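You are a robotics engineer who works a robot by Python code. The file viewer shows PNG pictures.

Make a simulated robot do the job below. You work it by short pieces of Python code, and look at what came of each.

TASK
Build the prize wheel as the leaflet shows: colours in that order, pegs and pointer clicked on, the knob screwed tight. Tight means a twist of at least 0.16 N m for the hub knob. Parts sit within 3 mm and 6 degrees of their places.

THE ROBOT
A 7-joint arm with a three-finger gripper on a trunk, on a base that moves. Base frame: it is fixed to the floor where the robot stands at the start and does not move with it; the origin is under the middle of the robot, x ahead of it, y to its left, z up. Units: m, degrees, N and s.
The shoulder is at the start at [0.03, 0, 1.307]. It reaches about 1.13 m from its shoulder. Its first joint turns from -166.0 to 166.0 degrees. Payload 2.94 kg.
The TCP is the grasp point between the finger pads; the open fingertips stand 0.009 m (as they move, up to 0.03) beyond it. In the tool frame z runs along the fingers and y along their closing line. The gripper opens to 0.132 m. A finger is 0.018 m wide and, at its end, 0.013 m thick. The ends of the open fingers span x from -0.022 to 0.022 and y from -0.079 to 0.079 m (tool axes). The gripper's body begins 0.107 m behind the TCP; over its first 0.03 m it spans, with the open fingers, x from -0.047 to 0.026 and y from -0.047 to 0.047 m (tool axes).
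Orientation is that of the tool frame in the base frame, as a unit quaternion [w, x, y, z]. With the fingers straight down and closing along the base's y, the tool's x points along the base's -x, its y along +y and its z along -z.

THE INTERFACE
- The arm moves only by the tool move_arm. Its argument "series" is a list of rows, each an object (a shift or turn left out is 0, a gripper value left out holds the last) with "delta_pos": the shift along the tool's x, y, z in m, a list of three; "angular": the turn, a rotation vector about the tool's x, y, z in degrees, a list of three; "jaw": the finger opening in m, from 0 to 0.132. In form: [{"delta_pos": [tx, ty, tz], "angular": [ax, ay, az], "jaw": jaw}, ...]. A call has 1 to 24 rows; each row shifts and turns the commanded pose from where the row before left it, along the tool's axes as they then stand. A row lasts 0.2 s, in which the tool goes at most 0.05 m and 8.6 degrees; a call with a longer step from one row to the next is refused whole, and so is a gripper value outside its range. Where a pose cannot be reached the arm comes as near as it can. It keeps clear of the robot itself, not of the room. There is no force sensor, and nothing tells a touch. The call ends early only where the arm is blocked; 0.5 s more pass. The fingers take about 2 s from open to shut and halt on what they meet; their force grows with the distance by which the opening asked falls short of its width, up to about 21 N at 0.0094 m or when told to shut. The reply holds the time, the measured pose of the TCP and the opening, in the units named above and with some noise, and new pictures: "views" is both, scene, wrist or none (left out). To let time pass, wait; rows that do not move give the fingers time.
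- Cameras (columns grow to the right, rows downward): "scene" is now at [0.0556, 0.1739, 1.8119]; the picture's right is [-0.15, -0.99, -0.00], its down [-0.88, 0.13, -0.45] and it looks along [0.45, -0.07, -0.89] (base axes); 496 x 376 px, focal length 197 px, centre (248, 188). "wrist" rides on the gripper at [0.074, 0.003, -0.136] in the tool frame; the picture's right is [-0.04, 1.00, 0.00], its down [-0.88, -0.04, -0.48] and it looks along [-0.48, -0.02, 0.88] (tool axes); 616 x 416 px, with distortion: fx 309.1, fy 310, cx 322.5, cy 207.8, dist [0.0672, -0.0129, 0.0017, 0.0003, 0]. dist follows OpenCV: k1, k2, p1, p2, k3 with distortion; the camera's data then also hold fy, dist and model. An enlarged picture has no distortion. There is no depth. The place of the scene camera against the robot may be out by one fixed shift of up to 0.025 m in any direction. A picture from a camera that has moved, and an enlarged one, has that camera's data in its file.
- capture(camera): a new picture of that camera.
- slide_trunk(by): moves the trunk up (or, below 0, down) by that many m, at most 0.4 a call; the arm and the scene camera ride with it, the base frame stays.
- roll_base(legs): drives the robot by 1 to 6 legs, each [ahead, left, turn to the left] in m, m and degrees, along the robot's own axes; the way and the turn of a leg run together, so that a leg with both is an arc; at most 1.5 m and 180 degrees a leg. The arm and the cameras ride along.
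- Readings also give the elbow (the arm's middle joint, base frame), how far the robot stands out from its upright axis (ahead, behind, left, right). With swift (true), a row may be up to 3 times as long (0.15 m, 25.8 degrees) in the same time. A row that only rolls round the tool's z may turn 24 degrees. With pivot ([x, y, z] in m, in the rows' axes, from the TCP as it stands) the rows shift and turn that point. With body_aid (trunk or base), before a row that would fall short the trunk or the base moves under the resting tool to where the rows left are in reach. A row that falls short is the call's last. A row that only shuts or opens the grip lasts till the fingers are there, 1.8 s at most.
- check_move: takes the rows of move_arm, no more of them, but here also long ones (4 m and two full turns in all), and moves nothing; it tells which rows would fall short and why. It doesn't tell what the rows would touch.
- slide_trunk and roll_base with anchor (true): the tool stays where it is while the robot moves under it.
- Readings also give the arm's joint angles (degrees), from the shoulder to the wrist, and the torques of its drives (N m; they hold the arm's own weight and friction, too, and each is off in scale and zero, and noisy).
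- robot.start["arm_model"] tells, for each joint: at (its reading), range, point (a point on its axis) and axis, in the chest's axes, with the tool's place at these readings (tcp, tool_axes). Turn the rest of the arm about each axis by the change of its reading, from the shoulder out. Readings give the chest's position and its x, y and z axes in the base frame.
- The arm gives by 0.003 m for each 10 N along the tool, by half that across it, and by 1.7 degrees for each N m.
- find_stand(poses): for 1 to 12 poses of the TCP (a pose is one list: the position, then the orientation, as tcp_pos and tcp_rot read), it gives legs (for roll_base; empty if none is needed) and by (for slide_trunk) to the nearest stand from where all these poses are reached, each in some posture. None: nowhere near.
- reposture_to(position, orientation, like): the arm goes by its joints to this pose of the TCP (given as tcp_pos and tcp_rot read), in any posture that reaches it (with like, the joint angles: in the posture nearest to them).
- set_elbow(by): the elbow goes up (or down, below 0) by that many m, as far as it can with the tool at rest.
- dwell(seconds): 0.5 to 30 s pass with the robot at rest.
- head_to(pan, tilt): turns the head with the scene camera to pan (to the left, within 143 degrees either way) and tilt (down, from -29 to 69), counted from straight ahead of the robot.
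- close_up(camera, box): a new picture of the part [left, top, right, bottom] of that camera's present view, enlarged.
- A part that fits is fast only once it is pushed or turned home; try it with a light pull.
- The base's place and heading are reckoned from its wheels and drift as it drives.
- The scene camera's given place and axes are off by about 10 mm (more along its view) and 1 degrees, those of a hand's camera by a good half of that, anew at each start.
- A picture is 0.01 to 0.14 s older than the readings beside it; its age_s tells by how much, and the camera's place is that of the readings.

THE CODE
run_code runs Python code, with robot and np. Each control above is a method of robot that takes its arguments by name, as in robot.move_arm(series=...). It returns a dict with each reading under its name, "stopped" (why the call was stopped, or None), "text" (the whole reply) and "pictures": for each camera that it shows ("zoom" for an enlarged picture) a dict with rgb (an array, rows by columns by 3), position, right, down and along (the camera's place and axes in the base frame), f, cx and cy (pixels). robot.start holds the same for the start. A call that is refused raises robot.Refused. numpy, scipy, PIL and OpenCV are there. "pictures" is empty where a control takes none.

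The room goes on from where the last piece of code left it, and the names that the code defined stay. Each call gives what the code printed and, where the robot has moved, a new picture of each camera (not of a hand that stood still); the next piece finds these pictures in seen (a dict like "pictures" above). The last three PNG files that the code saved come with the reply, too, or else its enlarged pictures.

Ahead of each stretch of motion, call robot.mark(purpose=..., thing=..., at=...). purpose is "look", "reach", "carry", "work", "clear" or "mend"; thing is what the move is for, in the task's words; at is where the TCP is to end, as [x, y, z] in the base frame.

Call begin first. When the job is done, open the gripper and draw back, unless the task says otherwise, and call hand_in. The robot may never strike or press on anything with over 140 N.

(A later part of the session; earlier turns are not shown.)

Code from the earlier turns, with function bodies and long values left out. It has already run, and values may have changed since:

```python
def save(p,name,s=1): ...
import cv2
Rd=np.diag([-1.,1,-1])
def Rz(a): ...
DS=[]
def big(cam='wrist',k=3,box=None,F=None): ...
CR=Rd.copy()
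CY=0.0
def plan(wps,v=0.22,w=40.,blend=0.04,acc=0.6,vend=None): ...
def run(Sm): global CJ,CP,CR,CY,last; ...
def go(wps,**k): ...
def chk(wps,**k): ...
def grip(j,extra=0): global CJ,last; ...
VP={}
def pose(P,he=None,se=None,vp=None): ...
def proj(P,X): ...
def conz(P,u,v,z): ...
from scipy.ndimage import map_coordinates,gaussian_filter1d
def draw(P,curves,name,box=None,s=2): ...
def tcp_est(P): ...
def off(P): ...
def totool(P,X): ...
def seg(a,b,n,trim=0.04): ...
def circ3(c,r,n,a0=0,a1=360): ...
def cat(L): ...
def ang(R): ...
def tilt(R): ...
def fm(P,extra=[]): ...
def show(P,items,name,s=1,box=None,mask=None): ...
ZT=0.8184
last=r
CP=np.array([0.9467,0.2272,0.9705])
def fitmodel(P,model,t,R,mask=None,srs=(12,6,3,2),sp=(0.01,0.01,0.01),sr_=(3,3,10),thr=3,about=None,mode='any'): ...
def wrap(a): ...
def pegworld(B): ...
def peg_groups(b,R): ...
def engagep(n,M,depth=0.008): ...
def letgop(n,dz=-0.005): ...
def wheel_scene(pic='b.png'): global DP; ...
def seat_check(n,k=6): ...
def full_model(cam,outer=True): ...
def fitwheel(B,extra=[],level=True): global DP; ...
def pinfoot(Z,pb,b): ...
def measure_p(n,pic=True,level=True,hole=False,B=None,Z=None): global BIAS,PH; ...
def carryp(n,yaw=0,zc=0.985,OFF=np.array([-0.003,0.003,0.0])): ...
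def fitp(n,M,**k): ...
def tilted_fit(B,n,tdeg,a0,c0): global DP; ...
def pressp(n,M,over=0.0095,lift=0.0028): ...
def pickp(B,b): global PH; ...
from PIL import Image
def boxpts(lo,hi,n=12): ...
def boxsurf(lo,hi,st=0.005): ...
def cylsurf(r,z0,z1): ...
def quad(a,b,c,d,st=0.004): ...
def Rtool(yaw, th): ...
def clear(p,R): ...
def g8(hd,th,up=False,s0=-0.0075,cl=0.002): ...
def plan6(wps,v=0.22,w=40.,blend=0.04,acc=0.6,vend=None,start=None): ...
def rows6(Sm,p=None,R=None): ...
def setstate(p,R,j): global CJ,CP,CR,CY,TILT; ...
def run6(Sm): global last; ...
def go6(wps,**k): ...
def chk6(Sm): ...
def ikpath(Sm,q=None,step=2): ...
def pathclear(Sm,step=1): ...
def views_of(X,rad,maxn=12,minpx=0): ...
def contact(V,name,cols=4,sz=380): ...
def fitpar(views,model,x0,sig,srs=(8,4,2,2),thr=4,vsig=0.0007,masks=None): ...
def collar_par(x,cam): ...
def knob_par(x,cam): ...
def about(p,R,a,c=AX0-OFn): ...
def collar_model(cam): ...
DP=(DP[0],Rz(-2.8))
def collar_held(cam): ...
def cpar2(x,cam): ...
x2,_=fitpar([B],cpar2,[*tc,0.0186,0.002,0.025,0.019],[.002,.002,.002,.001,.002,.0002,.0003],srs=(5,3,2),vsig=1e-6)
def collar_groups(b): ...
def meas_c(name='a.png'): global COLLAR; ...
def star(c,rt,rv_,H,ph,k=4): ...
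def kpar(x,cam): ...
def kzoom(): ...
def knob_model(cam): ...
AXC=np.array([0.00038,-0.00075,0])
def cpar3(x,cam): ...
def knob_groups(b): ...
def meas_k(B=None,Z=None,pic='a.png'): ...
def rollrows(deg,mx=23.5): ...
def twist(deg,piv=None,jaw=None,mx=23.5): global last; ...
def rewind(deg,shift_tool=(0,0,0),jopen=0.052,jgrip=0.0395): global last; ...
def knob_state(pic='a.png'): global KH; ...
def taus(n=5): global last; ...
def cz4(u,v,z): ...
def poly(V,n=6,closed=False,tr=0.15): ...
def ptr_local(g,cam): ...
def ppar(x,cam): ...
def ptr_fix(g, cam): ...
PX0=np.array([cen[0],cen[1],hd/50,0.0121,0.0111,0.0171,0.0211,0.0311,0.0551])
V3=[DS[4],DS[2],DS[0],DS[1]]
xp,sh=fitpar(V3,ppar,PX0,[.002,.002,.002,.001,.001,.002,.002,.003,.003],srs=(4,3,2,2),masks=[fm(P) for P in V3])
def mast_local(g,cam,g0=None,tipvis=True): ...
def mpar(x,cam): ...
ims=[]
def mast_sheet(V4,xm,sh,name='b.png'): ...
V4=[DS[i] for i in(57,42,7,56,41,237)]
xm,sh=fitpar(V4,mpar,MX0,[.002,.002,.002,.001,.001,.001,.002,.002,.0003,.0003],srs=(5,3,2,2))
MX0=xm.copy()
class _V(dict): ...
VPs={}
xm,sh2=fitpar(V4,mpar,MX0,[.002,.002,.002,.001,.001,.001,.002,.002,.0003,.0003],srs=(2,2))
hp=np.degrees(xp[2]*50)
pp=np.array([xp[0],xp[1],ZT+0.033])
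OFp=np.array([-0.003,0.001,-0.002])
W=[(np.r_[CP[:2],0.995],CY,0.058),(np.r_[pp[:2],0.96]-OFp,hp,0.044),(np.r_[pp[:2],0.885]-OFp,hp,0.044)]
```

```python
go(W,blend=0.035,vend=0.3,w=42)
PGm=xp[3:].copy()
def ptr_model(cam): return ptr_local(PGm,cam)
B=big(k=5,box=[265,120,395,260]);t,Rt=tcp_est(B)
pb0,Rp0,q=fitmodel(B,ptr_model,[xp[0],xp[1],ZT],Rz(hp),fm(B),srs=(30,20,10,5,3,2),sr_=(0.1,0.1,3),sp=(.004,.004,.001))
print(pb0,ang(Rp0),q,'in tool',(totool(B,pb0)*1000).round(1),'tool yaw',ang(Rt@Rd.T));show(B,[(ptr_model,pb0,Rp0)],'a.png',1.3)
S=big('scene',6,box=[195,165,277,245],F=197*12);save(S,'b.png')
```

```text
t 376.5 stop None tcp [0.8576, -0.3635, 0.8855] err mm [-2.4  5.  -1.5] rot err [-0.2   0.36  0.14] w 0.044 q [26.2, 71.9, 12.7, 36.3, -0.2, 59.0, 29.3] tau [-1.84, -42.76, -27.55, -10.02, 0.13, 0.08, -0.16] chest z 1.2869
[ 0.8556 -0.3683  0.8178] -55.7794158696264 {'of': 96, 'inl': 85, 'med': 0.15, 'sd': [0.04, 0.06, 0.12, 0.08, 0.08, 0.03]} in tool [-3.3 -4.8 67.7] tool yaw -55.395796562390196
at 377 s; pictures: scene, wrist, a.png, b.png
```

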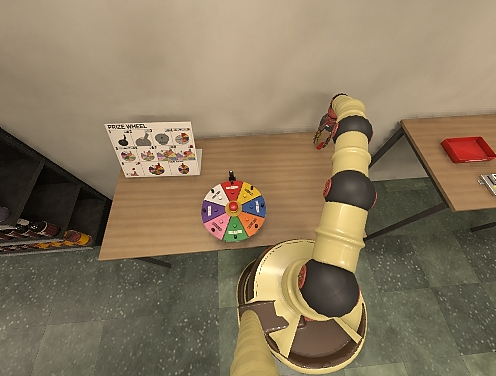

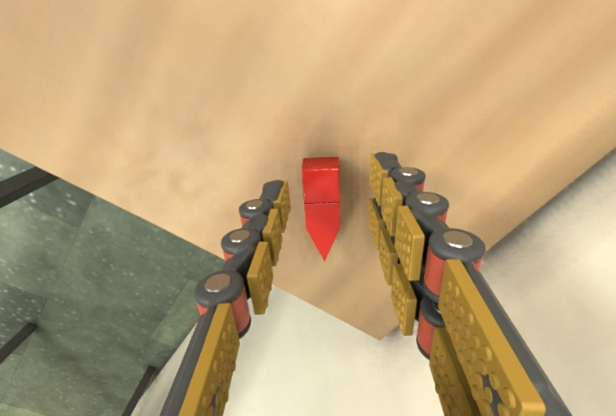

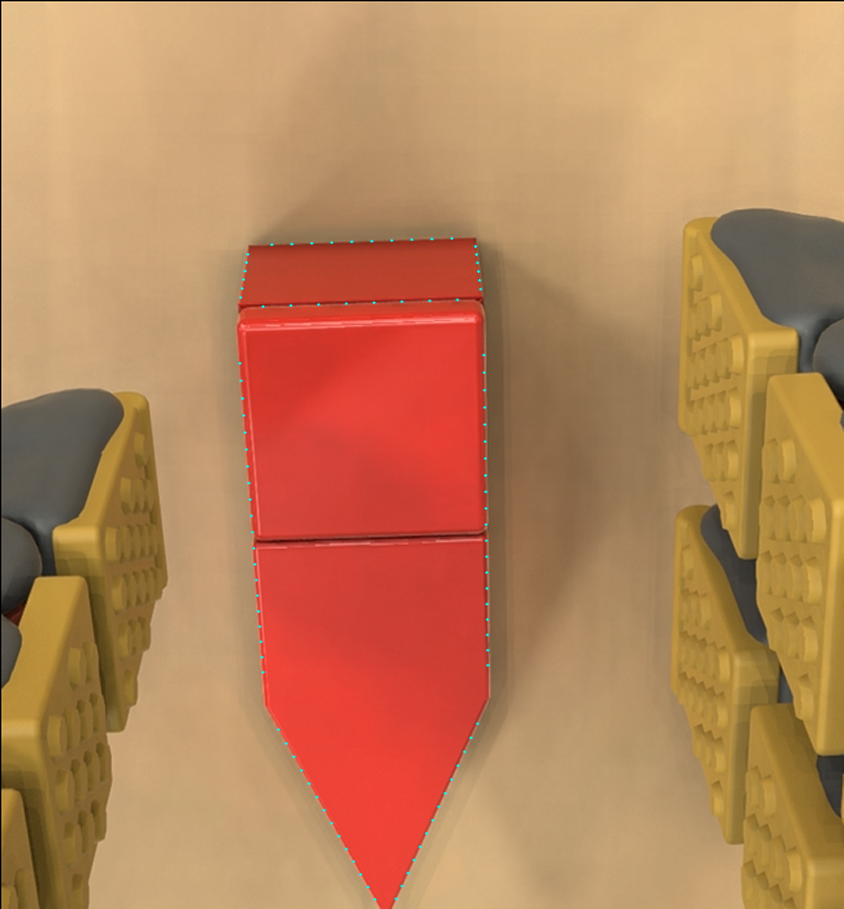

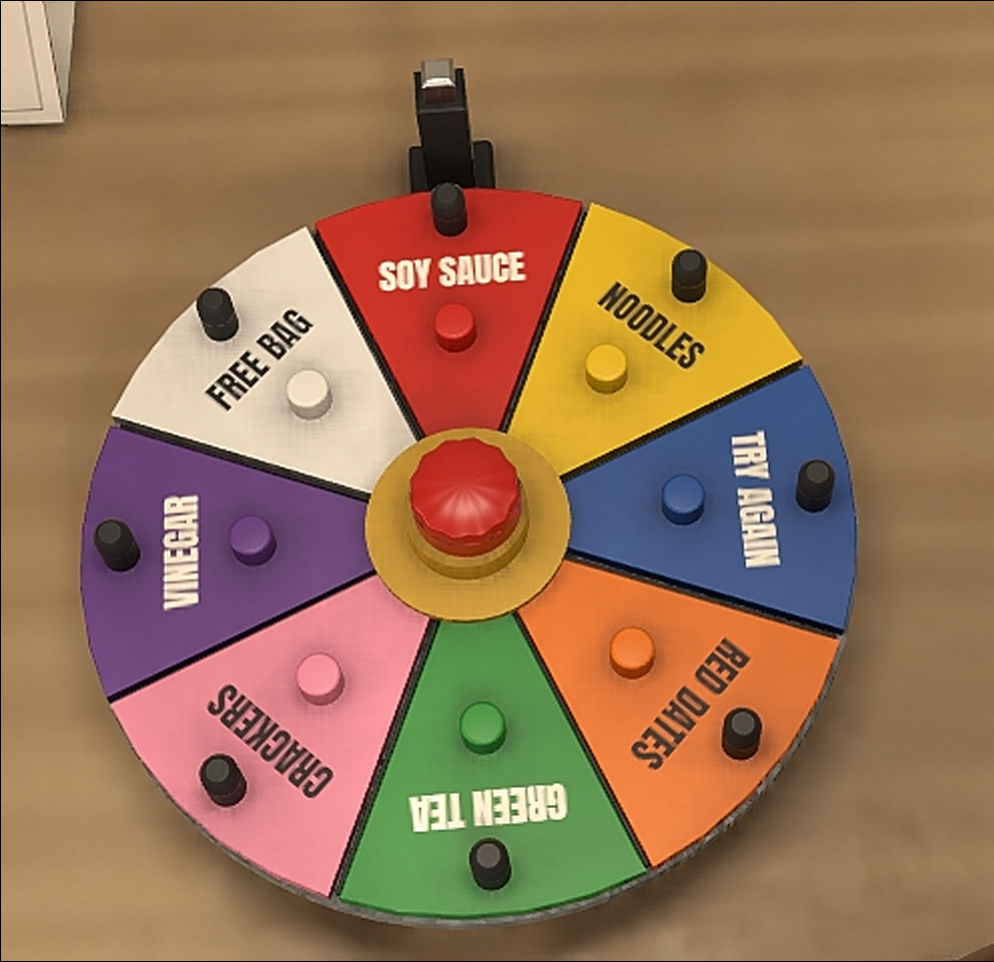

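```python
td,Rdd,q=fitmodel(S,full_model,[0.5065,0.1997,0.8764],Rz(-2.8),None,srs=(14,8,4,2),sr_=(0.3,0.3,10),sp=(.001,.001,.0005));print('wheel',td,ang(Rdd),tilt(Rdd),q['inl'],q['of'])
def cpar4(x,cam):
    c=np.array(x[:3]);az=np.degrees(np.arctan2(cam[1]-c[1],cam[0]-c[0]));rb,hc,rn,H=x2[3:]
    return cat([circ3(c+[0,0,0.004],0.042,40,az+60,az+300),circ3(c+[0,0,0.004],rn,20,az-55,az+60),circ3(c+[0,0,H],rn,20,az-60,az+60)])
cS,_=fitpar([S],cpar4,td+[0,0.0005,0.008],[.002,.002,1e-5],srs=(6,3,2),vsig=1e-6)
ax=cS+AXC
kS,RkS,q=fitmodel(S,knob_model,ax+[0,0,0.021],Rz(13.5),None,srs=(6,3,2),sr_=(0.05,0.05,3),sp=(1e-5,.0005,.004));print('knob base over collar top mm',(kS[2]-cS[2]-0.01915)*1000,ang(RkS),q)
def mast_model(cam): return mast_local(xm[4:],cam)
mS,RmS,q=fitmodel(S,mast_model,xm[:3],Rz(-2.7),None,srs=(6,3,2),sr_=(0.05,0.05,1),sp=(.002,.002,1e-5));print('mast',mS,ang(RmS),q)
m1,Rm1,q=fitmodel(DS[1],mast_model,xm[:3],Rz(-2.7),None,srs=(4,3,2),sr_=(0.05,0.05,1),sp=(.002,.002,1e-5));print('mast at start',m1,ang(Rm1),q)
u=proj(S,kS[None])[0];o,_=pose(S)
draw(S,[cpar4(cS,o)[0],knob_model((o-kS)@RkS)[0]@RkS.T+kS],'b.png',[u[0]-110,u[1]-100,u[0]+110,u[1]+120],4)
pb0[2]=0.8181;t,Rt=tcp_est(B);d=pb0-(t+Rt@[0,0,0.0335]);dy=wrap(ang(Rp0)-ang(Rt@Rd.T))
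go([(CP+[d[0],d[1],d[2]*0.3],CY+dy,0.040),(CP+d,CY+dy,0.034)],v=0.08,blend=0.008,vend=0.2)
grip(0.0)
def pzoom(): return big(k=6,box=[279,150,381,290])
B=pzoom();t,Rt=tcp_est(B)
pb1,Rp1,q=fitmodel(B,ptr_model,t+Rt@[0,0,0.0335],Rz(CY),None,srs=(30,20,10,5,3,2),sr_=(0.4,0.4,3),sp=(.004,.004,.002))
PTH=(Rt.T@(pb1-t),Rt.T@Rp1);print(pb1,ang(Rp1),tilt(Rp1),q,'in tool',(PTH[0]*1000).round(2),'rel yaw',ang(Rp1)-ang(Rt@Rd.T));show(B,[(ptr_model,pb1,Rp1)],'a.png',1.2)
```

```text
wheel [0.5062 0.1996 0.8762] -2.85113462807114 [-0.1  -0.23] 273 408
fit [505.86 200.11 884.21] inl [(78, 79)] shifts [ 0. -0.  0.]
knob base over collar top mm 0.6241867903201692 13.116548457384097 {'of': 90, 'inl': 81, 'med': 0.37, 'sd': [0.01, 0.06, 0.12, 0.05, 0.05, 0.49]}
mast [0.7021 0.1898 0.9241] -2.435328083451698 {'of': 104, 'inl': 88, 'med': 0.29, 'sd': [0.08, 0.04, 0.01, 0.05, 0.05, 0.27]}
mast at start [0.701  0.1901 0.9241] -2.5461478583121906 {'of': 104, 'inl': 63, 'med': 0.16, 'sd': [0.23, 0.08, 0.01, 0.05, 0.05, 0.49]}
t 377.7 stop None tcp [0.8528, -0.3708, 0.8512] err mm [-4.9  3.2 -2. ] rot err [0.11 0.2  0.01] w 0.0338 q [26.9, 75.7, 12.2, 34.1, 0.1, 57.9, 28.8] tau [-2.28, -44.02, -27.14, -9.52, 0.15, -0.09, -0.21] chest z 1.2869
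t 378.7 stop None tcp [0.8522, -0.3713, 0.8519] err mm [-5.5  2.7 -1.3] rot err [0.21 0.15 0.01] w 0.023 q [26.9, 75.7, 12.1, 34.0, 0.1, 58.1, 28.8] tau [-2.43, -43.2, -27.43, -9.66, 0.16, 0.01, -0.21] chest z 1.2869
[ 0.8523 -0.3706  0.8194] -55.75846718304463 [0.25 0.06] {'of': 96, 'inl': 77, 'med': 0.38, 'sd': [0.05, 0.06, 0.1, 0.1, 0.13, 0.03]} in tool [ 0.31 -0.55 33.84] rel yaw 0.10499767487480227
at 379 s; pictures: scene, wrist, b.png, a.png
```

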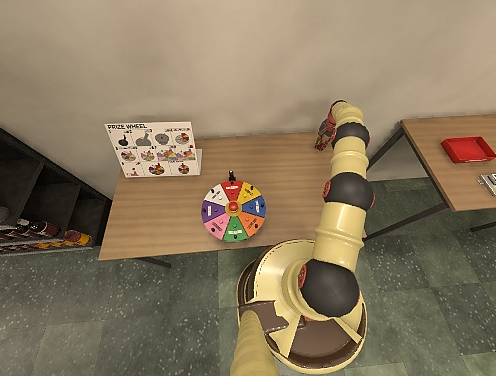

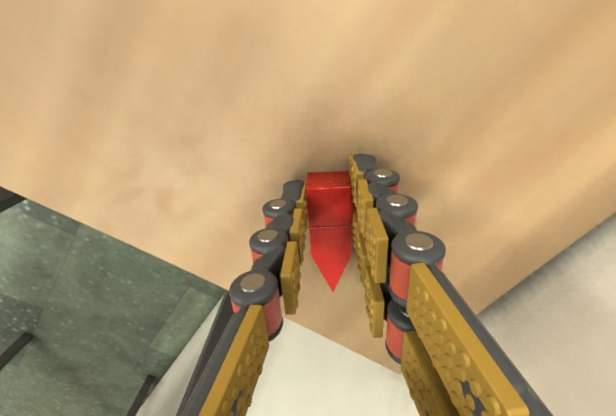

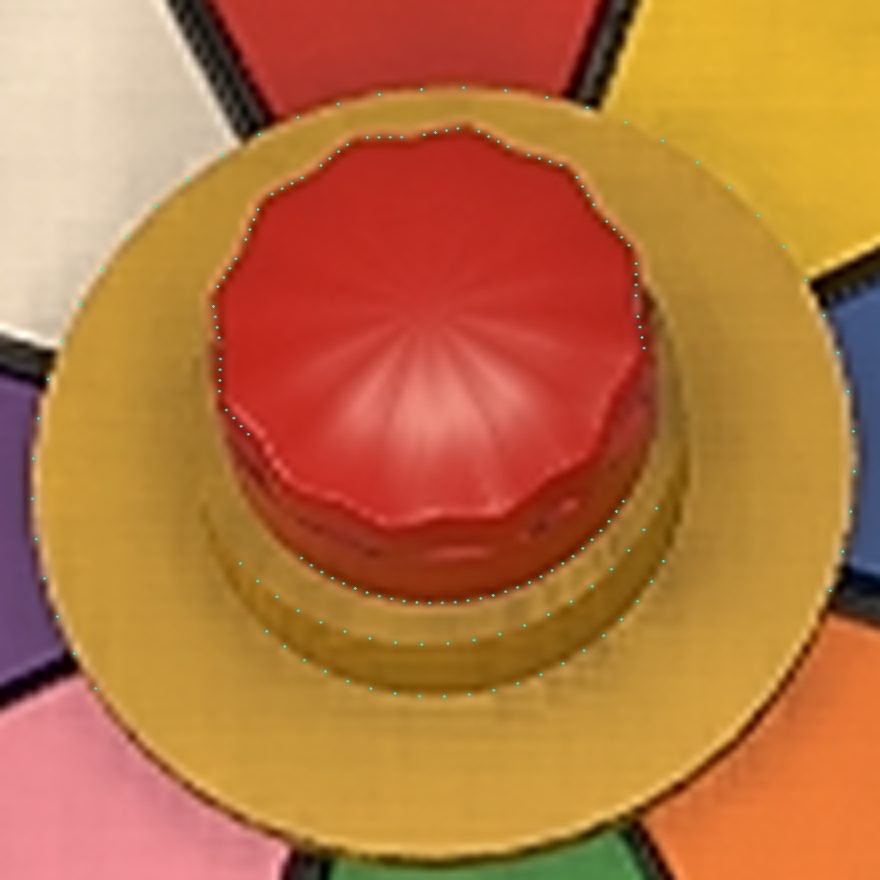

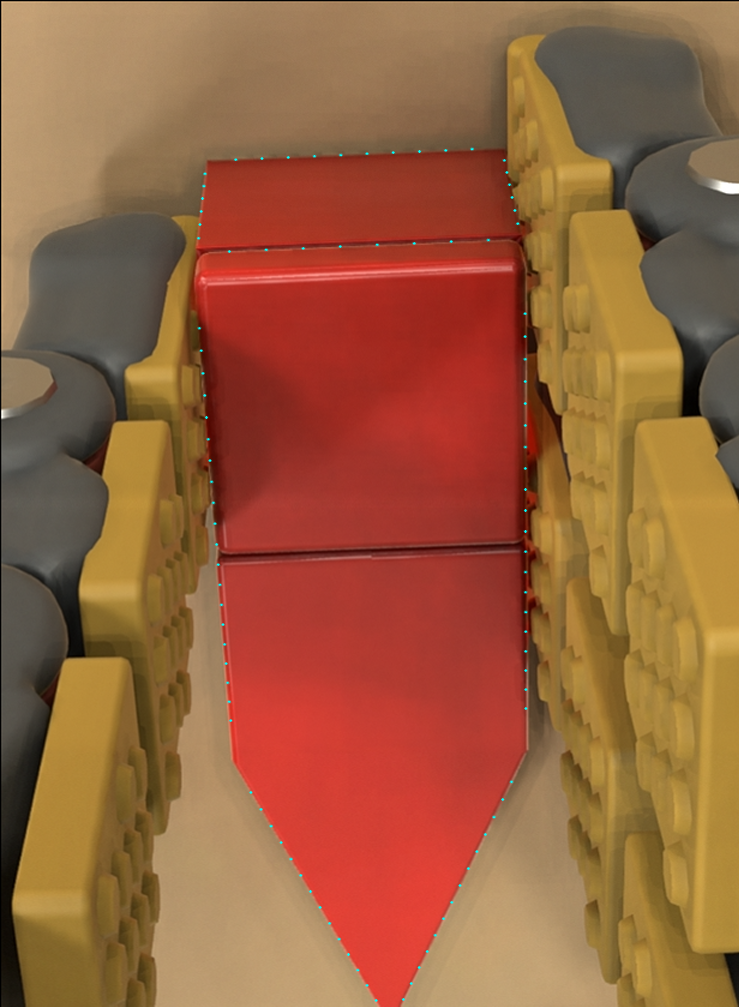

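```python
YP=177.3-0.1;OFm=np.array([-0.0045,0.004,-0.001]);p=np.array([0.7019,0.1900,0.9241+0.009])-Rz(YP)@Rd@PTH[0]
robot.mark(purpose='carry',thing="red pointer onto the mast's tip",at=(p-[0,0,0.025]).tolist())
W=[(np.r_[CP[:2]+[-0.004,0.01],0.96],CY+18,None),(np.r_[p[:2],1.003]-OFm,YP,None),(p-OFm,YP,None)]
Sm=plan(W,blend=0.035,vend=0.25,w=42.5);print(len(Sm),np.abs(np.diff(Sm[:,3])).max())
chk6([(s_[:3],Rz(s_[3])@Rd,s_[4]) for s_ in Sm])
# one unbroken call where it fits, else two
run(Sm)
B=big(k=2);Z=big(k=6,box=[279,105,381,240]);save(Z,'a.png',1.3);print(last['text'])
```

```text
32 8.28339818951259
32 every row is in reach
t 384.7 stop None tcp [0.7299, 0.0789, 0.9947] err mm [-5.9  4.2 -0.4] rot err [ 0.13  0.32 -0.03] w 0.023 q [-7.2, 27.5, 32.7, 80.8, 0.5, 39.0, -126.9] tau [-2.19, -30.72, -23.77, -7.52, 0.09, 0.1, -0.15] chest z 1.2862
t 387.5 stop None tcp [0.7011, 0.1894, 0.9682] err mm [-5.   3.9  0.3] rot err [-0.11  0.35 -0.29] w 0.023 q [-18.1, 29.2, 33.9, 80.4, -0.1, 36.5, -158.8] tau [-1.6, -32.07, -23.55, -6.73, 0.08, -0.06, -0.21] chest z 1.2855
time: 387.5
tcp_pos: [0.7011, 0.1894, 0.9682]
tcp_rot: [0.001, 1.0, -0.027, -0.003]
width: 0.023
joint angles: [-18.1, 29.2, 33.9, 80.4, -0.1, 36.5, -158.8]
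joint torques: [-1.6, -32.07, -23.55, -6.73, 0.08, -0.06, -0.21]
elbow: [0.4311, 0.1009, 1.547]
joints allow a turn about the tool's z of: [330.0, -10.0]
trunk travel left (down, up): [-0.354, 0.186]
robot x, y, heading: [0.0899, 0.0009, 0.1]
stands out: [0.708, 0.277, 0.278, 0.27]
chest position: [0.0967, 0.0024, 1.2855]
chest axes: [[1.0, -0.0003, -0.0054], [0.0003, 1.0, -0.0025], [0.0054, 0.0025, 1.0]]
head pan, tilt: [-8.5, 62.9]
at 388 s; pictures: scene, wrist, a.png
```

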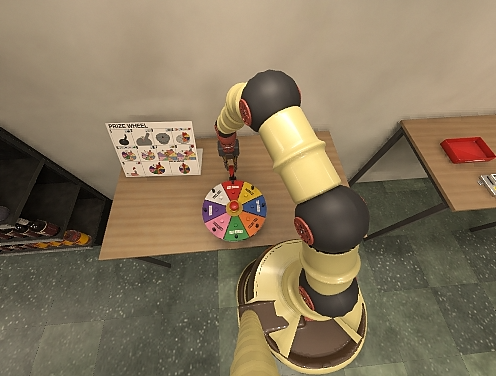

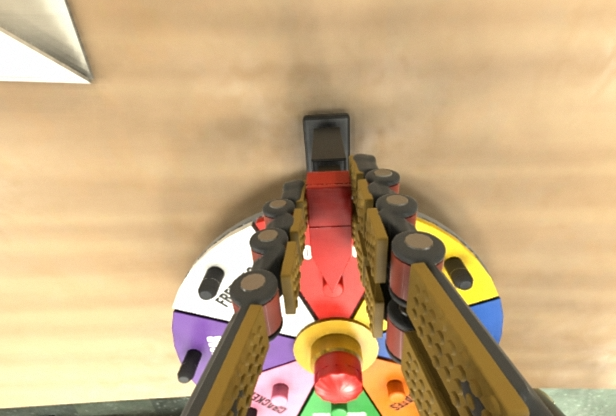

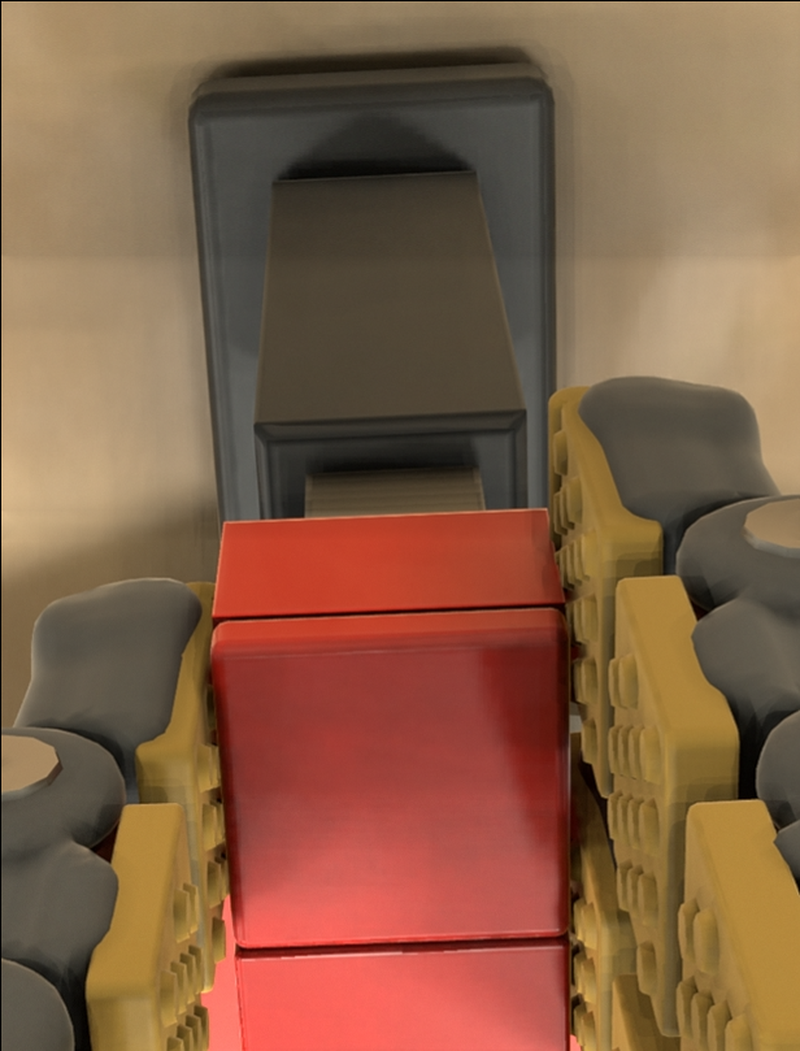

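```python
def mast_back(cam,tip=True):
    s,ht,m=0.00703,0.0161,0.011;L=[seg([m,-m,-ht-0.0004],[m,m,-ht-0.0004],14,0.12),seg([m,-m,-ht-0.002],[m,-m,-ht-0.06],14,0.05),seg([m,m,-ht-0.002],[m,m,-ht-0.06],14,0.05)]
    if tip: L+=[seg([s,-s,-ht],[s,s,-ht],12,0.12),seg([s,-s,-ht],[s,-s,-ht+0.007],6,0.15),seg([s,s,-ht],[s,s,-ht+0.007],6,0.15)]
    return cat(L)
def ptr_back(cam):
    X,T=ptr_model(cam);k=X[:,0]<0.014;return X[k],T[k]
def meas_ptr(Z=None,tip=True,pic='a.png'):
    Z=Z or big(k=6,box=[279,105,381,240]);t,Rt=tcp_est(Z);b=t+Rt@PTH[0];Rp=Rt@PTH[1]
    b2,R2,q=fitmodel(Z,ptr_back,b,Rp,None,srs=(6,3,2),sr_=(0.3,0.3,1),sp=(.002,.002,.0004),about=[0,0,0.012])
    m0,Rm,qm=fitmodel(Z,lambda c:mast_back(c,tip),[0.7019,0.19,0.9241],Rz(-2.7),None,srs=(16,8,4,2),sr_=(0.1,0.1,1),sp=(.003,.003,.0008),thr=1.5)
    print(Z['id'],'ptr moved',((b2-b)*1000).round(2),tilt(R2),q['inl'],q['of'],'mast',m0,qm,'mast-ptr',((m0-b2)*1000).round(2),'dyaw',round(wrap(ang(Rm)+180-ang(R2)),2),'off',(off(Z)*1000).round(1))
    if pic: show(Z,[(ptr_back,b2,R2),(lambda c:mast_back(c,tip),m0,Rm)],pic,1.3)
    return dict(Z=Z,b=b2,m=m0,e=m0-b2)
M=meas_ptr(Z)
S=big('scene',6,box=[190,145,272,207],F=197*12)
mS,RmS,q=fitmodel(S,mast_model,xm[:3],Rz(-2.7),None,srs=(6,3,2),sr_=(0.05,0.05,1),sp=(.002,.002,1e-5));print('scene mast',mS,q)
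pS,RpS,q=fitmodel(S,ptr_model,M['b'],Rz(177.3),None,srs=(8,4,2),sr_=(0.1,0.1,2),sp=(.002,.002,1e-5));print('scene ptr',pS,ang(RpS),q)
u=proj(S,mS[None])[0];show(S,[(ptr_model,pS,RpS),(mast_model,mS,RmS)],'b.png',4,[u[0]-100,u[1]-130,u[0]+100,u[1]+130])
```

```text
261 ptr moved [ 0.51 -0.06  1.02] [ 0.4  -0.06] 45 54 mast [0.7026 0.1904 0.9242] {'of': 66, 'inl': 23, 'med': 0.13, 'sd': [0.29, 0.07, 0.77, 0.06, 0.1, 0.31]} mast-ptr [ 0.43 -0.36 -9.84] dyaw 0.31 off [-4.6  4.8 -1.1]
scene mast [0.7008 0.19   0.9241] {'of': 104, 'inl': 19, 'med': 0.25, 'sd': [0.31, 0.08, 0.01, 0.05, 0.05, 0.37]}
scene ptr [0.7031 0.1909 0.934 ] 177.075206622249 {'of': 83, 'inl': 63, 'med': 0.29, 'sd': [0.1, 0.06, 0.01, 0.1, 0.1, 0.11]}
at 388 s; pictures: a.png, b.png
```

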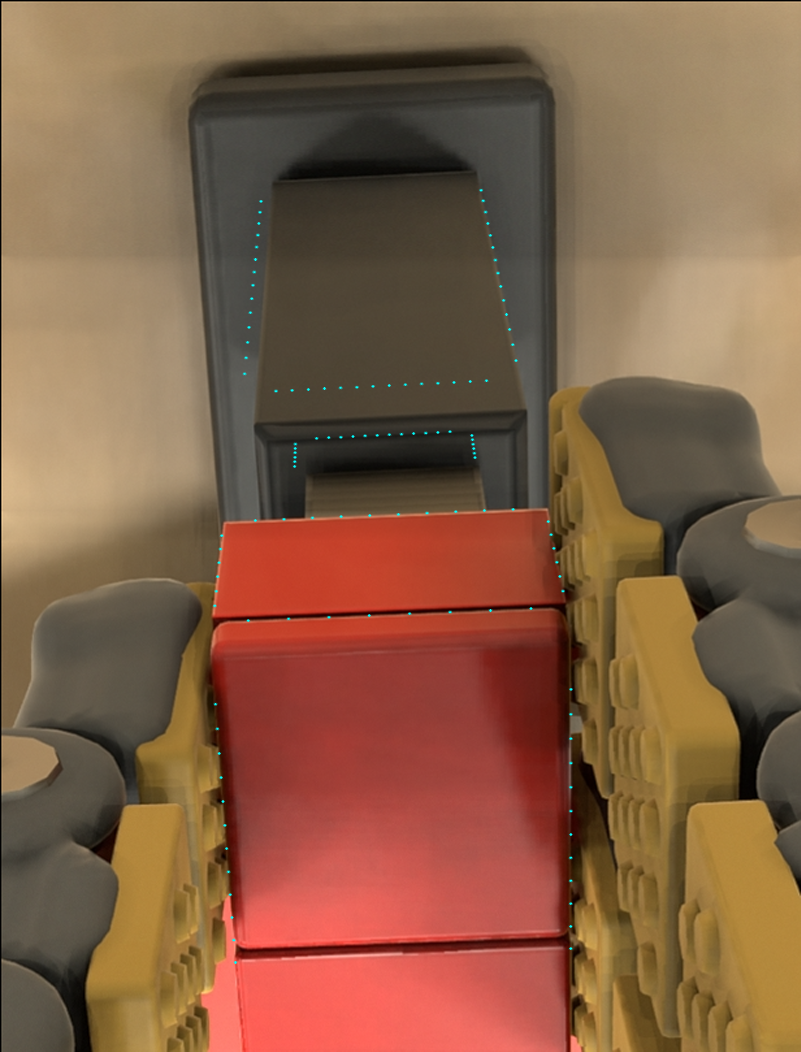

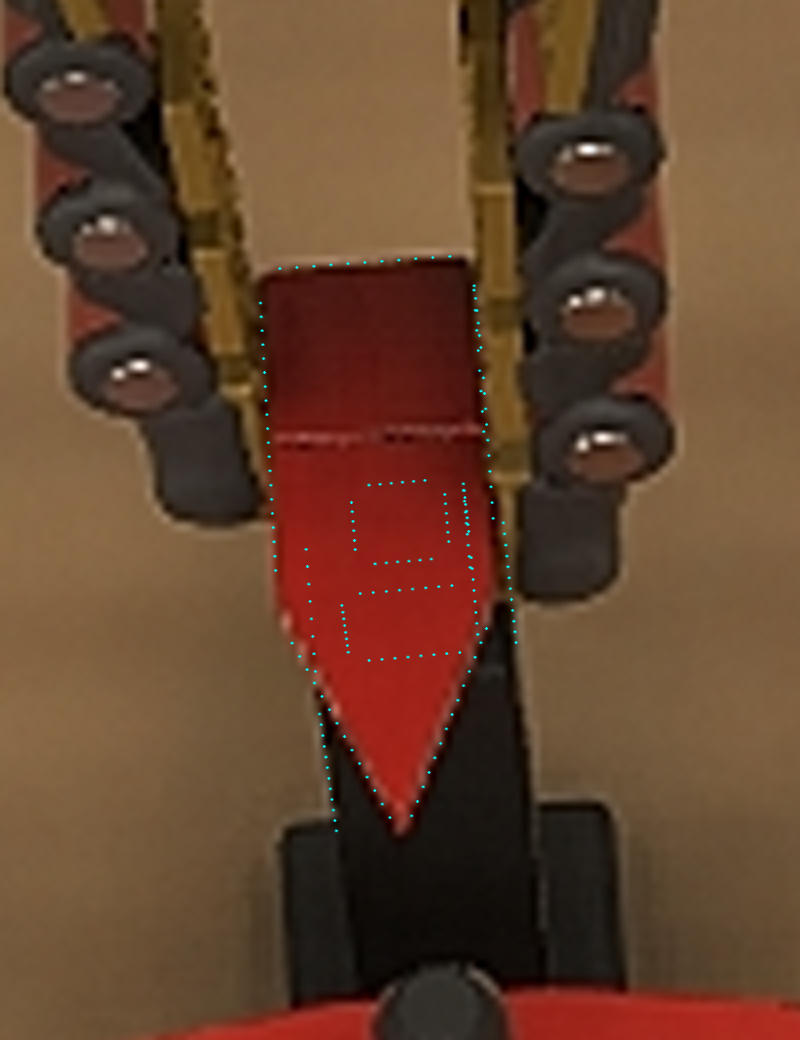

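```python
a_,b_=conz(Z,305/1.3,475/1.3,0.908),conz(Z,480/1.3,468/1.3,0.908);print(a_,b_,np.linalg.norm(a_-b_))
MI=np.r_[((a_+b_)/2-Rz(-2.7)@[0.00703,0,0])[:2],0.9241]
def meas_ptr(Z=None,tip=True,pic='a.png',init=None,srs=(5,3,2)):
    Z=Z or big(k=6,box=[279,105,381,240]);t,Rt=tcp_est(Z);b=t+Rt@PTH[0];Rp=Rt@PTH[1]
    b2,R2,q=fitmodel(Z,ptr_back,b,Rp,None,srs=(6,3,2),sr_=(0.3,0.3,1),sp=(.002,.002,.0004),about=[0,0,0.012])
    best=None
    for m_ in ([init] if init is not None else [MI+[dx,dy,0] for dx in(-.002,-.001,0,.001,.002,.003) for dy in(-.001,0,.001)]):
        a=fitmodel(Z,lambda c:mast_back(c,tip),m_,Rz(-2.7),None,srs=srs,sr_=(0.1,0.1,1),sp=(.003,.003,.0008),thr=1.2)
        if best is None or a[2]['inl']>best[2]['inl']: best=a
    m0,Rm,qm=best
    print(Z['id'],'ptr moved',((b2-b)*1000).round(2),tilt(R2),q['inl'],q['of'],'mast',m0,qm,'mast-ptr',((m0-b2)*1000).round(2),'dyaw',round(wrap(ang(Rm)+180-ang(R2)),2),'off',(off(Z)*1000).round(1))
    if pic: show(Z,[(ptr_back,b2,R2),(lambda c:mast_back(c,tip),m0,Rm)],pic,1.3)
    return dict(Z=Z,b=b2,m=m0,e=m0-b2,b0=b)
M=meas_ptr(Z,init=MI);print(M['m']-M['b0'])
qd=fitwheel(B,[]);print('wheel',DP[0],ang(DP[1]),qd)
```

```text
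[0.7068 0.1966 0.908 ] [0.706  0.1825 0.908 ] 0.014127600540175145
261 ptr moved [ 0.51 -0.06  1.02] [ 0.4  -0.06] 45 54 mast [0.6994 0.1899 0.9238] {'of': 66, 'inl': 49, 'med': 0.16, 'sd': [0.11, 0.03, 0.25, 0.04, 0.09, 0.24]} mast-ptr [ -2.74  -0.89 -10.22] dyaw 0.48 off [-4.6  4.8 -1.1]
[-0.0022 -0.0009 -0.0092]
wheel [0.5035 0.2002 0.8765] -3.17195935507401 {'of': 74, 'inl': 39, 'med': 0.19, 'sd': [0.22, 0.13, 0.25, 0.07, 0.08, 0.07]}
at 388 s; pictures: a.png
```

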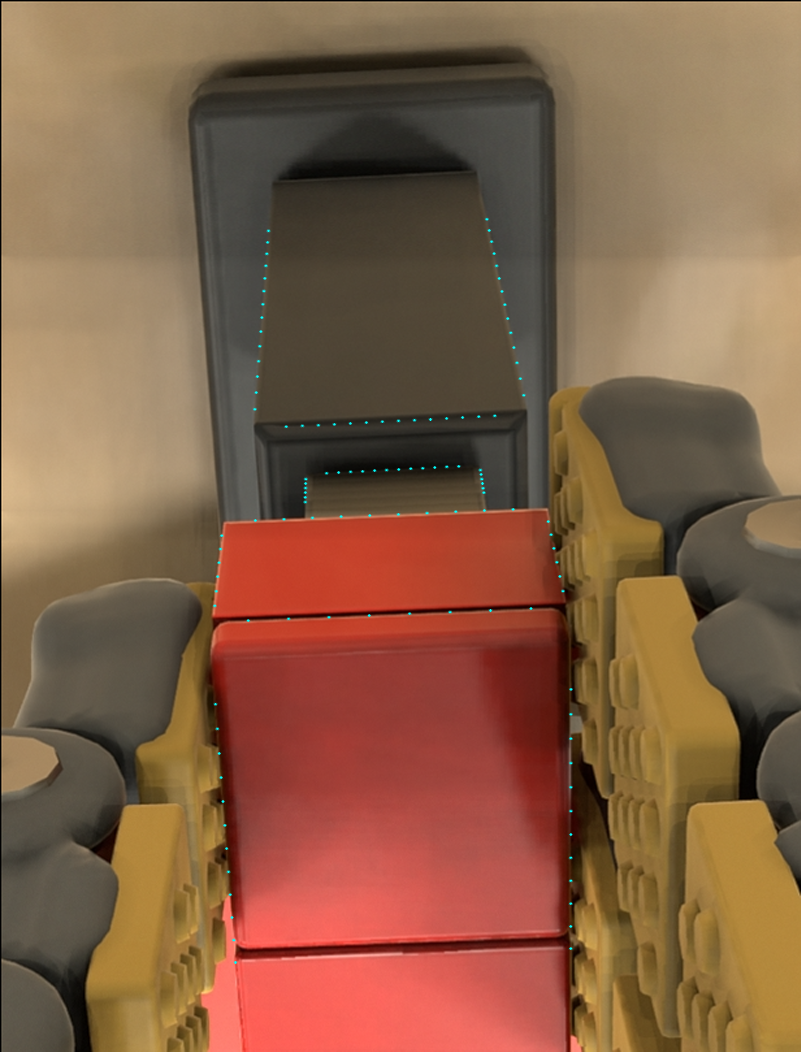

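```python
tau0=np.array(last['joint torques']);dxy=np.array([-0.0019,-0.0009,0]);ez0=last['tcp_pos'][2]-CP[2]
go([(CP+dxy+[0,0,-0.004],CY+0.35,None),(CP+dxy+[0,0,-0.0097-0.006],CY+0.35,None)],v=0.025,blend=0.002,vend=0.08)
print('dtau',(np.array(last['joint torques'])-tau0).round(2))
M=meas_ptr(tip=False)
```

```text
t 388.9 stop None tcp [0.7005, 0.1889, 0.9529] err mm [-3.7  4.3  0.7] rot err [-0.34  0.35 -0.07] w 0.023 q [-18.1, 30.5, 34.3, 79.8, -0.1, 35.5, -159.4] tau [-1.33, -32.11, -24.24, -7.75, 0.12, -0.57, -0.2] chest z 1.2855
dtau [ 0.27 -0.04 -0.69 -1.02  0.04 -0.51  0.01]
263 ptr moved [ 0.47 -0.03  0.91] [0.46 0.1 ] 47 54 mast [0.6994 0.1901 0.9262] {'of': 42, 'inl': 35, 'med': 0.16, 'sd': [0.12, 0.05, 0.27, 0.05, 0.1, 0.18]} mast-ptr [-1.98  0.23  7.76] dyaw -0.22 off [-3.4  4.9 -0.9]
at 389 s; pictures: scene, wrist, a.png
```

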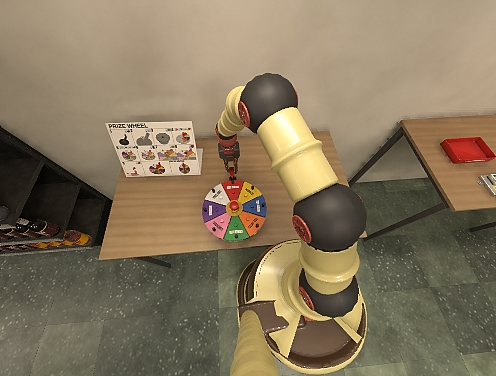

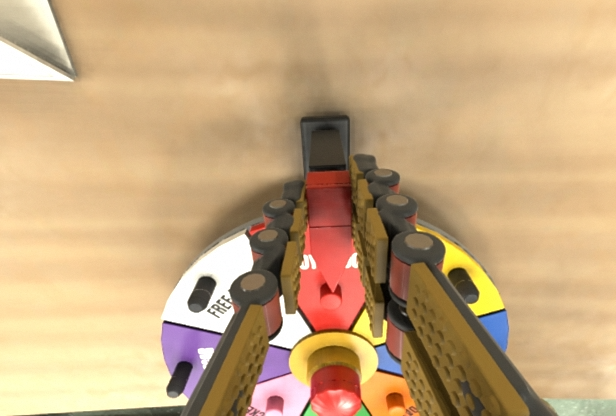

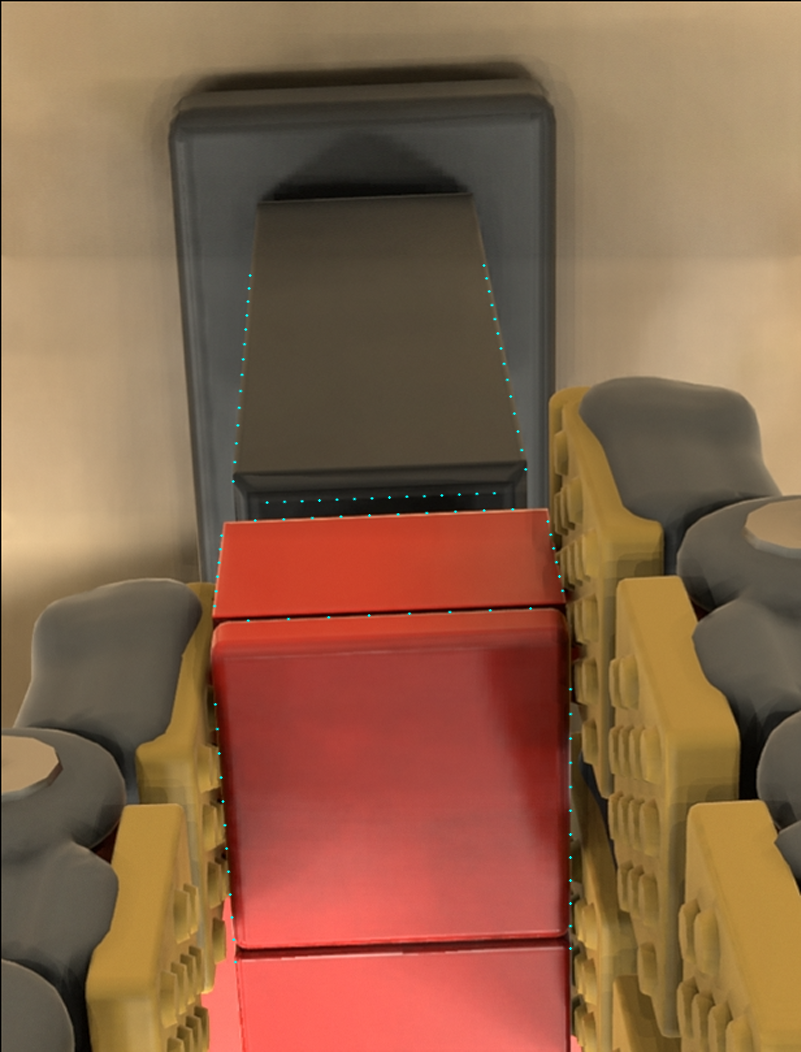

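```python
z_eng=CP[2];tz_eng=last['tcp_pos'][2];tau1=np.array(last['joint torques']);Z0=M['Z']
robot.mark(purpose='work',thing='red pointer (press until it clicks)',at=(CP-[0,0,0.0104]).tolist())
go([(CP+[0.0005,0,-0.0104-0.006],None,None)],v=0.02,vend=0.08)
print('dtau',(np.array(last['joint torques'])-tau1).round(2),'tcp sank',(tz_eng-last['tcp_pos'][2])*1000)
Z1=big(k=6,box=[279,105,381,240]);t1_,_=tcp_est(Z1)
Image.fromarray(np.hstack([z['rgb'][:640,100:520] for z in(Z0,Z1)])).resize((1260,960),Image.LANCZOS).save('a.png')
```

```text
t 390.0 stop None tcp [0.6996, 0.1884, 0.9417] err mm [-5.1  3.8  5.9] rot err [ 0.    0.23 -0.07] w 0.023 q [-18.0, 31.7, 34.6, 79.1, 0.1, 34.7, -159.6] tau [-0.44, -24.17, -18.89, -5.85, -0.28, -1.26, -0.15] chest z 1.2873
dtau [ 0.89  7.94  5.35  1.9  -0.4  -0.69  0.05] tcp sank 11.199999999999989
at 390 s; pictures: scene, wrist, a.png
```

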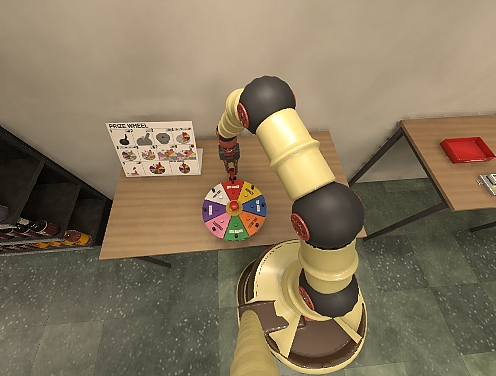

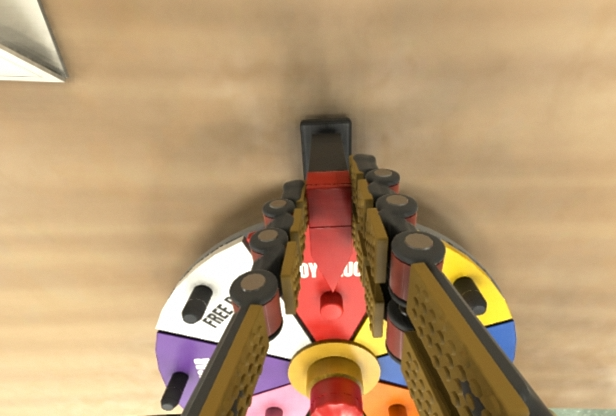

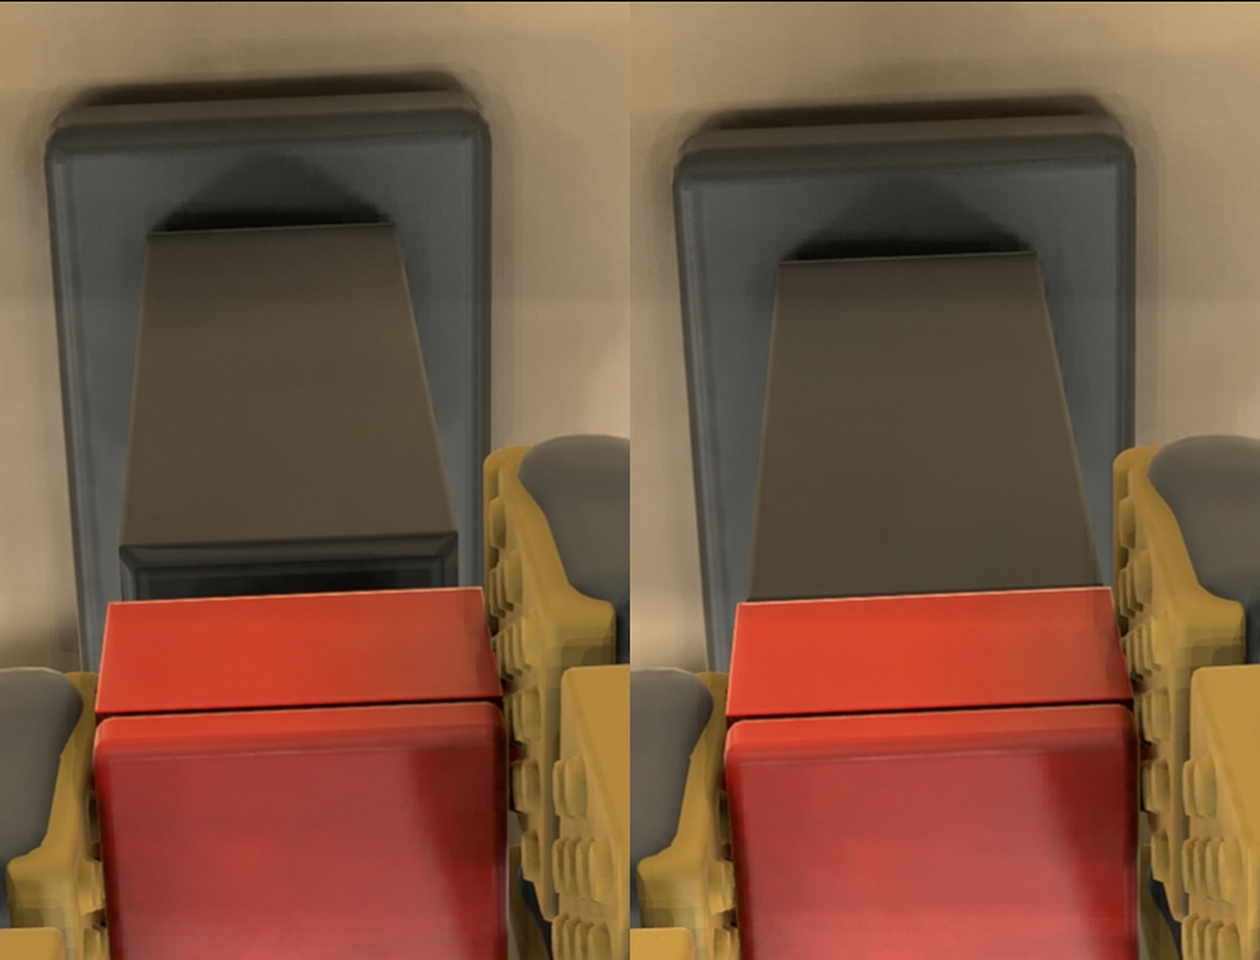

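```python
robot.mark(purpose='work',thing='red pointer (light pull to check the click)',at=(CP+[0,0,0.007]).tolist())
go([(CP+[0,0.0003,0.0052+0.0016],None,None)],v=0.02,vend=0.05)
print('dtau',(np.array(last['joint torques'])-tau1).round(2),'tcp sank',(tz_eng-last['tcp_pos'][2])*1000)
Z2=big(k=6,box=[279,105,381,240])
Image.fromarray(np.hstack([z['rgb'][100:520,150:470] for z in(Z1,Z2)])).resize((1280,840),Image.LANCZOS).save('a.png')
def vprof(Z):
    g=Z['rgb'][100:500,280:330].astype(float).mean((1,2));d=np.abs(gaussian_filter1d(g,1.0,order=1));f=lambda a,b:(lambda i:100+i+0.5*(d[i-1]-d[i+1])/(d[i-1]-2*d[i]+d[i+1]))(a+d[a:b].argmax())
    return round(f(45,95),2),round(f(285,310),2)
print('mast foot row, pointer foot row',vprof(Z0),vprof(Z1),vprof(Z2))
```

```text
t 390.9 stop None tcp [0.6997, 0.1885, 0.9417] err mm [-5.   3.6 -0.9] rot err [-0.1   0.46 -0.07] w 0.023 q [-18.0, 31.4, 34.7, 79.4, 0.1, 34.7, -159.5] tau [-1.09, -33.59, -25.39, -8.67, -0.03, -0.86, -0.25] chest z 1.2863
dtau [ 0.24 -1.48 -1.15 -0.92 -0.15 -0.29 -0.05] tcp sank 11.199999999999989
mast foot row, pointer foot row (np.float64(149.65), np.float64(394.9)) (np.float64(169.06), np.float64(395.13)) (np.float64(167.72), np.float64(395.02))
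at 391 s; pictures: scene, wrist, a.png
```

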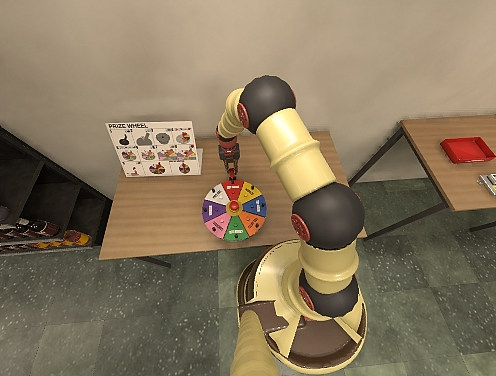

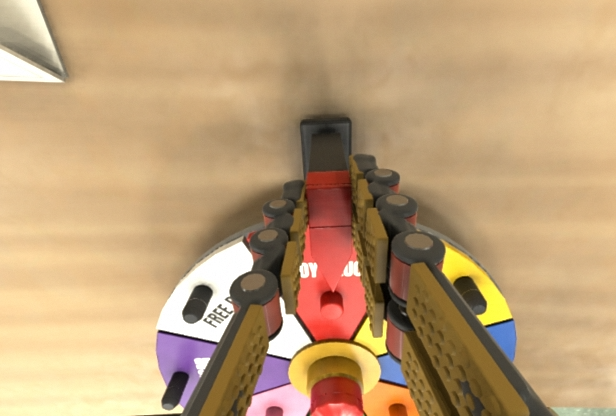

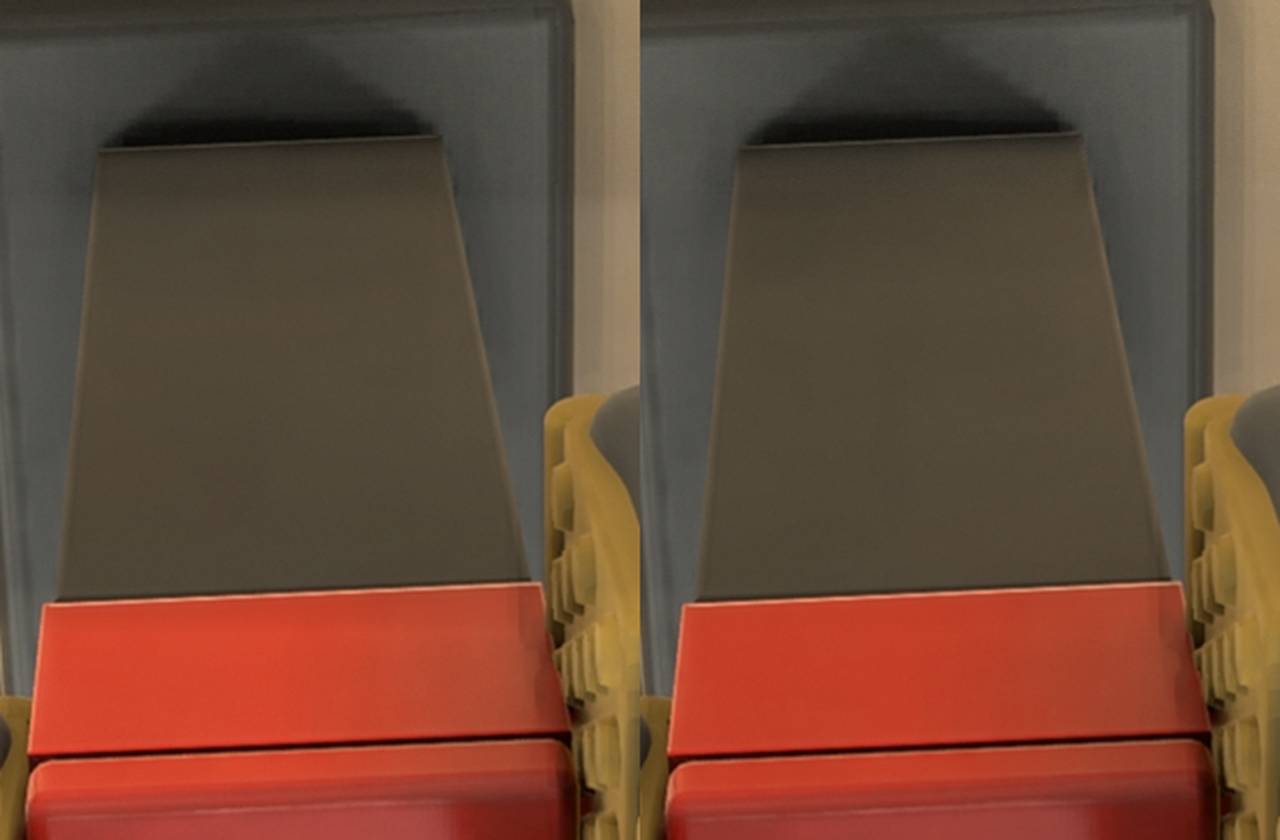

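```python
go([(CP+[0.0004,0,0.0008],None,None)],v=0.02,vend=0.05)
T1=taus(2);print('dtau',(T1[:,:7].mean(0)-tau0).round(2),'tcp sank',(tz_eng-last['tcp_pos'][2])*1000)
Z3=big(k=6,box=[279,105,381,240])
Image.fromarray(np.hstack([z['rgb'][100:520,150:470] for z in(Z1,Z3)])).resize((1280,840),Image.LANCZOS).save('a.png')
print(vprof(Z3))
```

```text
t 391.3 stop None tcp [0.6997, 0.1885, 0.9417] err mm [-5.4  3.6 -1.7] rot err [-0.1   0.46 -0.07] w 0.023 q [-18.1, 31.4, 34.7, 79.5, 0.1, 34.6, -159.4] tau [-1.66, -34.18, -26.07, -8.47, -0.18, -0.72, -0.18] chest z 1.2863
tau7 [-0.11 -0.18] mean -0.145 j7 [-159.3 -159.3] all [  -1.86  -32.83  -25.08   -7.95    0.06   -0.4    -0.14 -159.3 ]
dtau [-0.26 -0.76 -1.54 -1.22 -0.02 -0.34  0.06] tcp sank 10.000000000000009
(np.float64(168.21), np.float64(395.11))
at 392 s; pictures: scene, wrist, a.png
```

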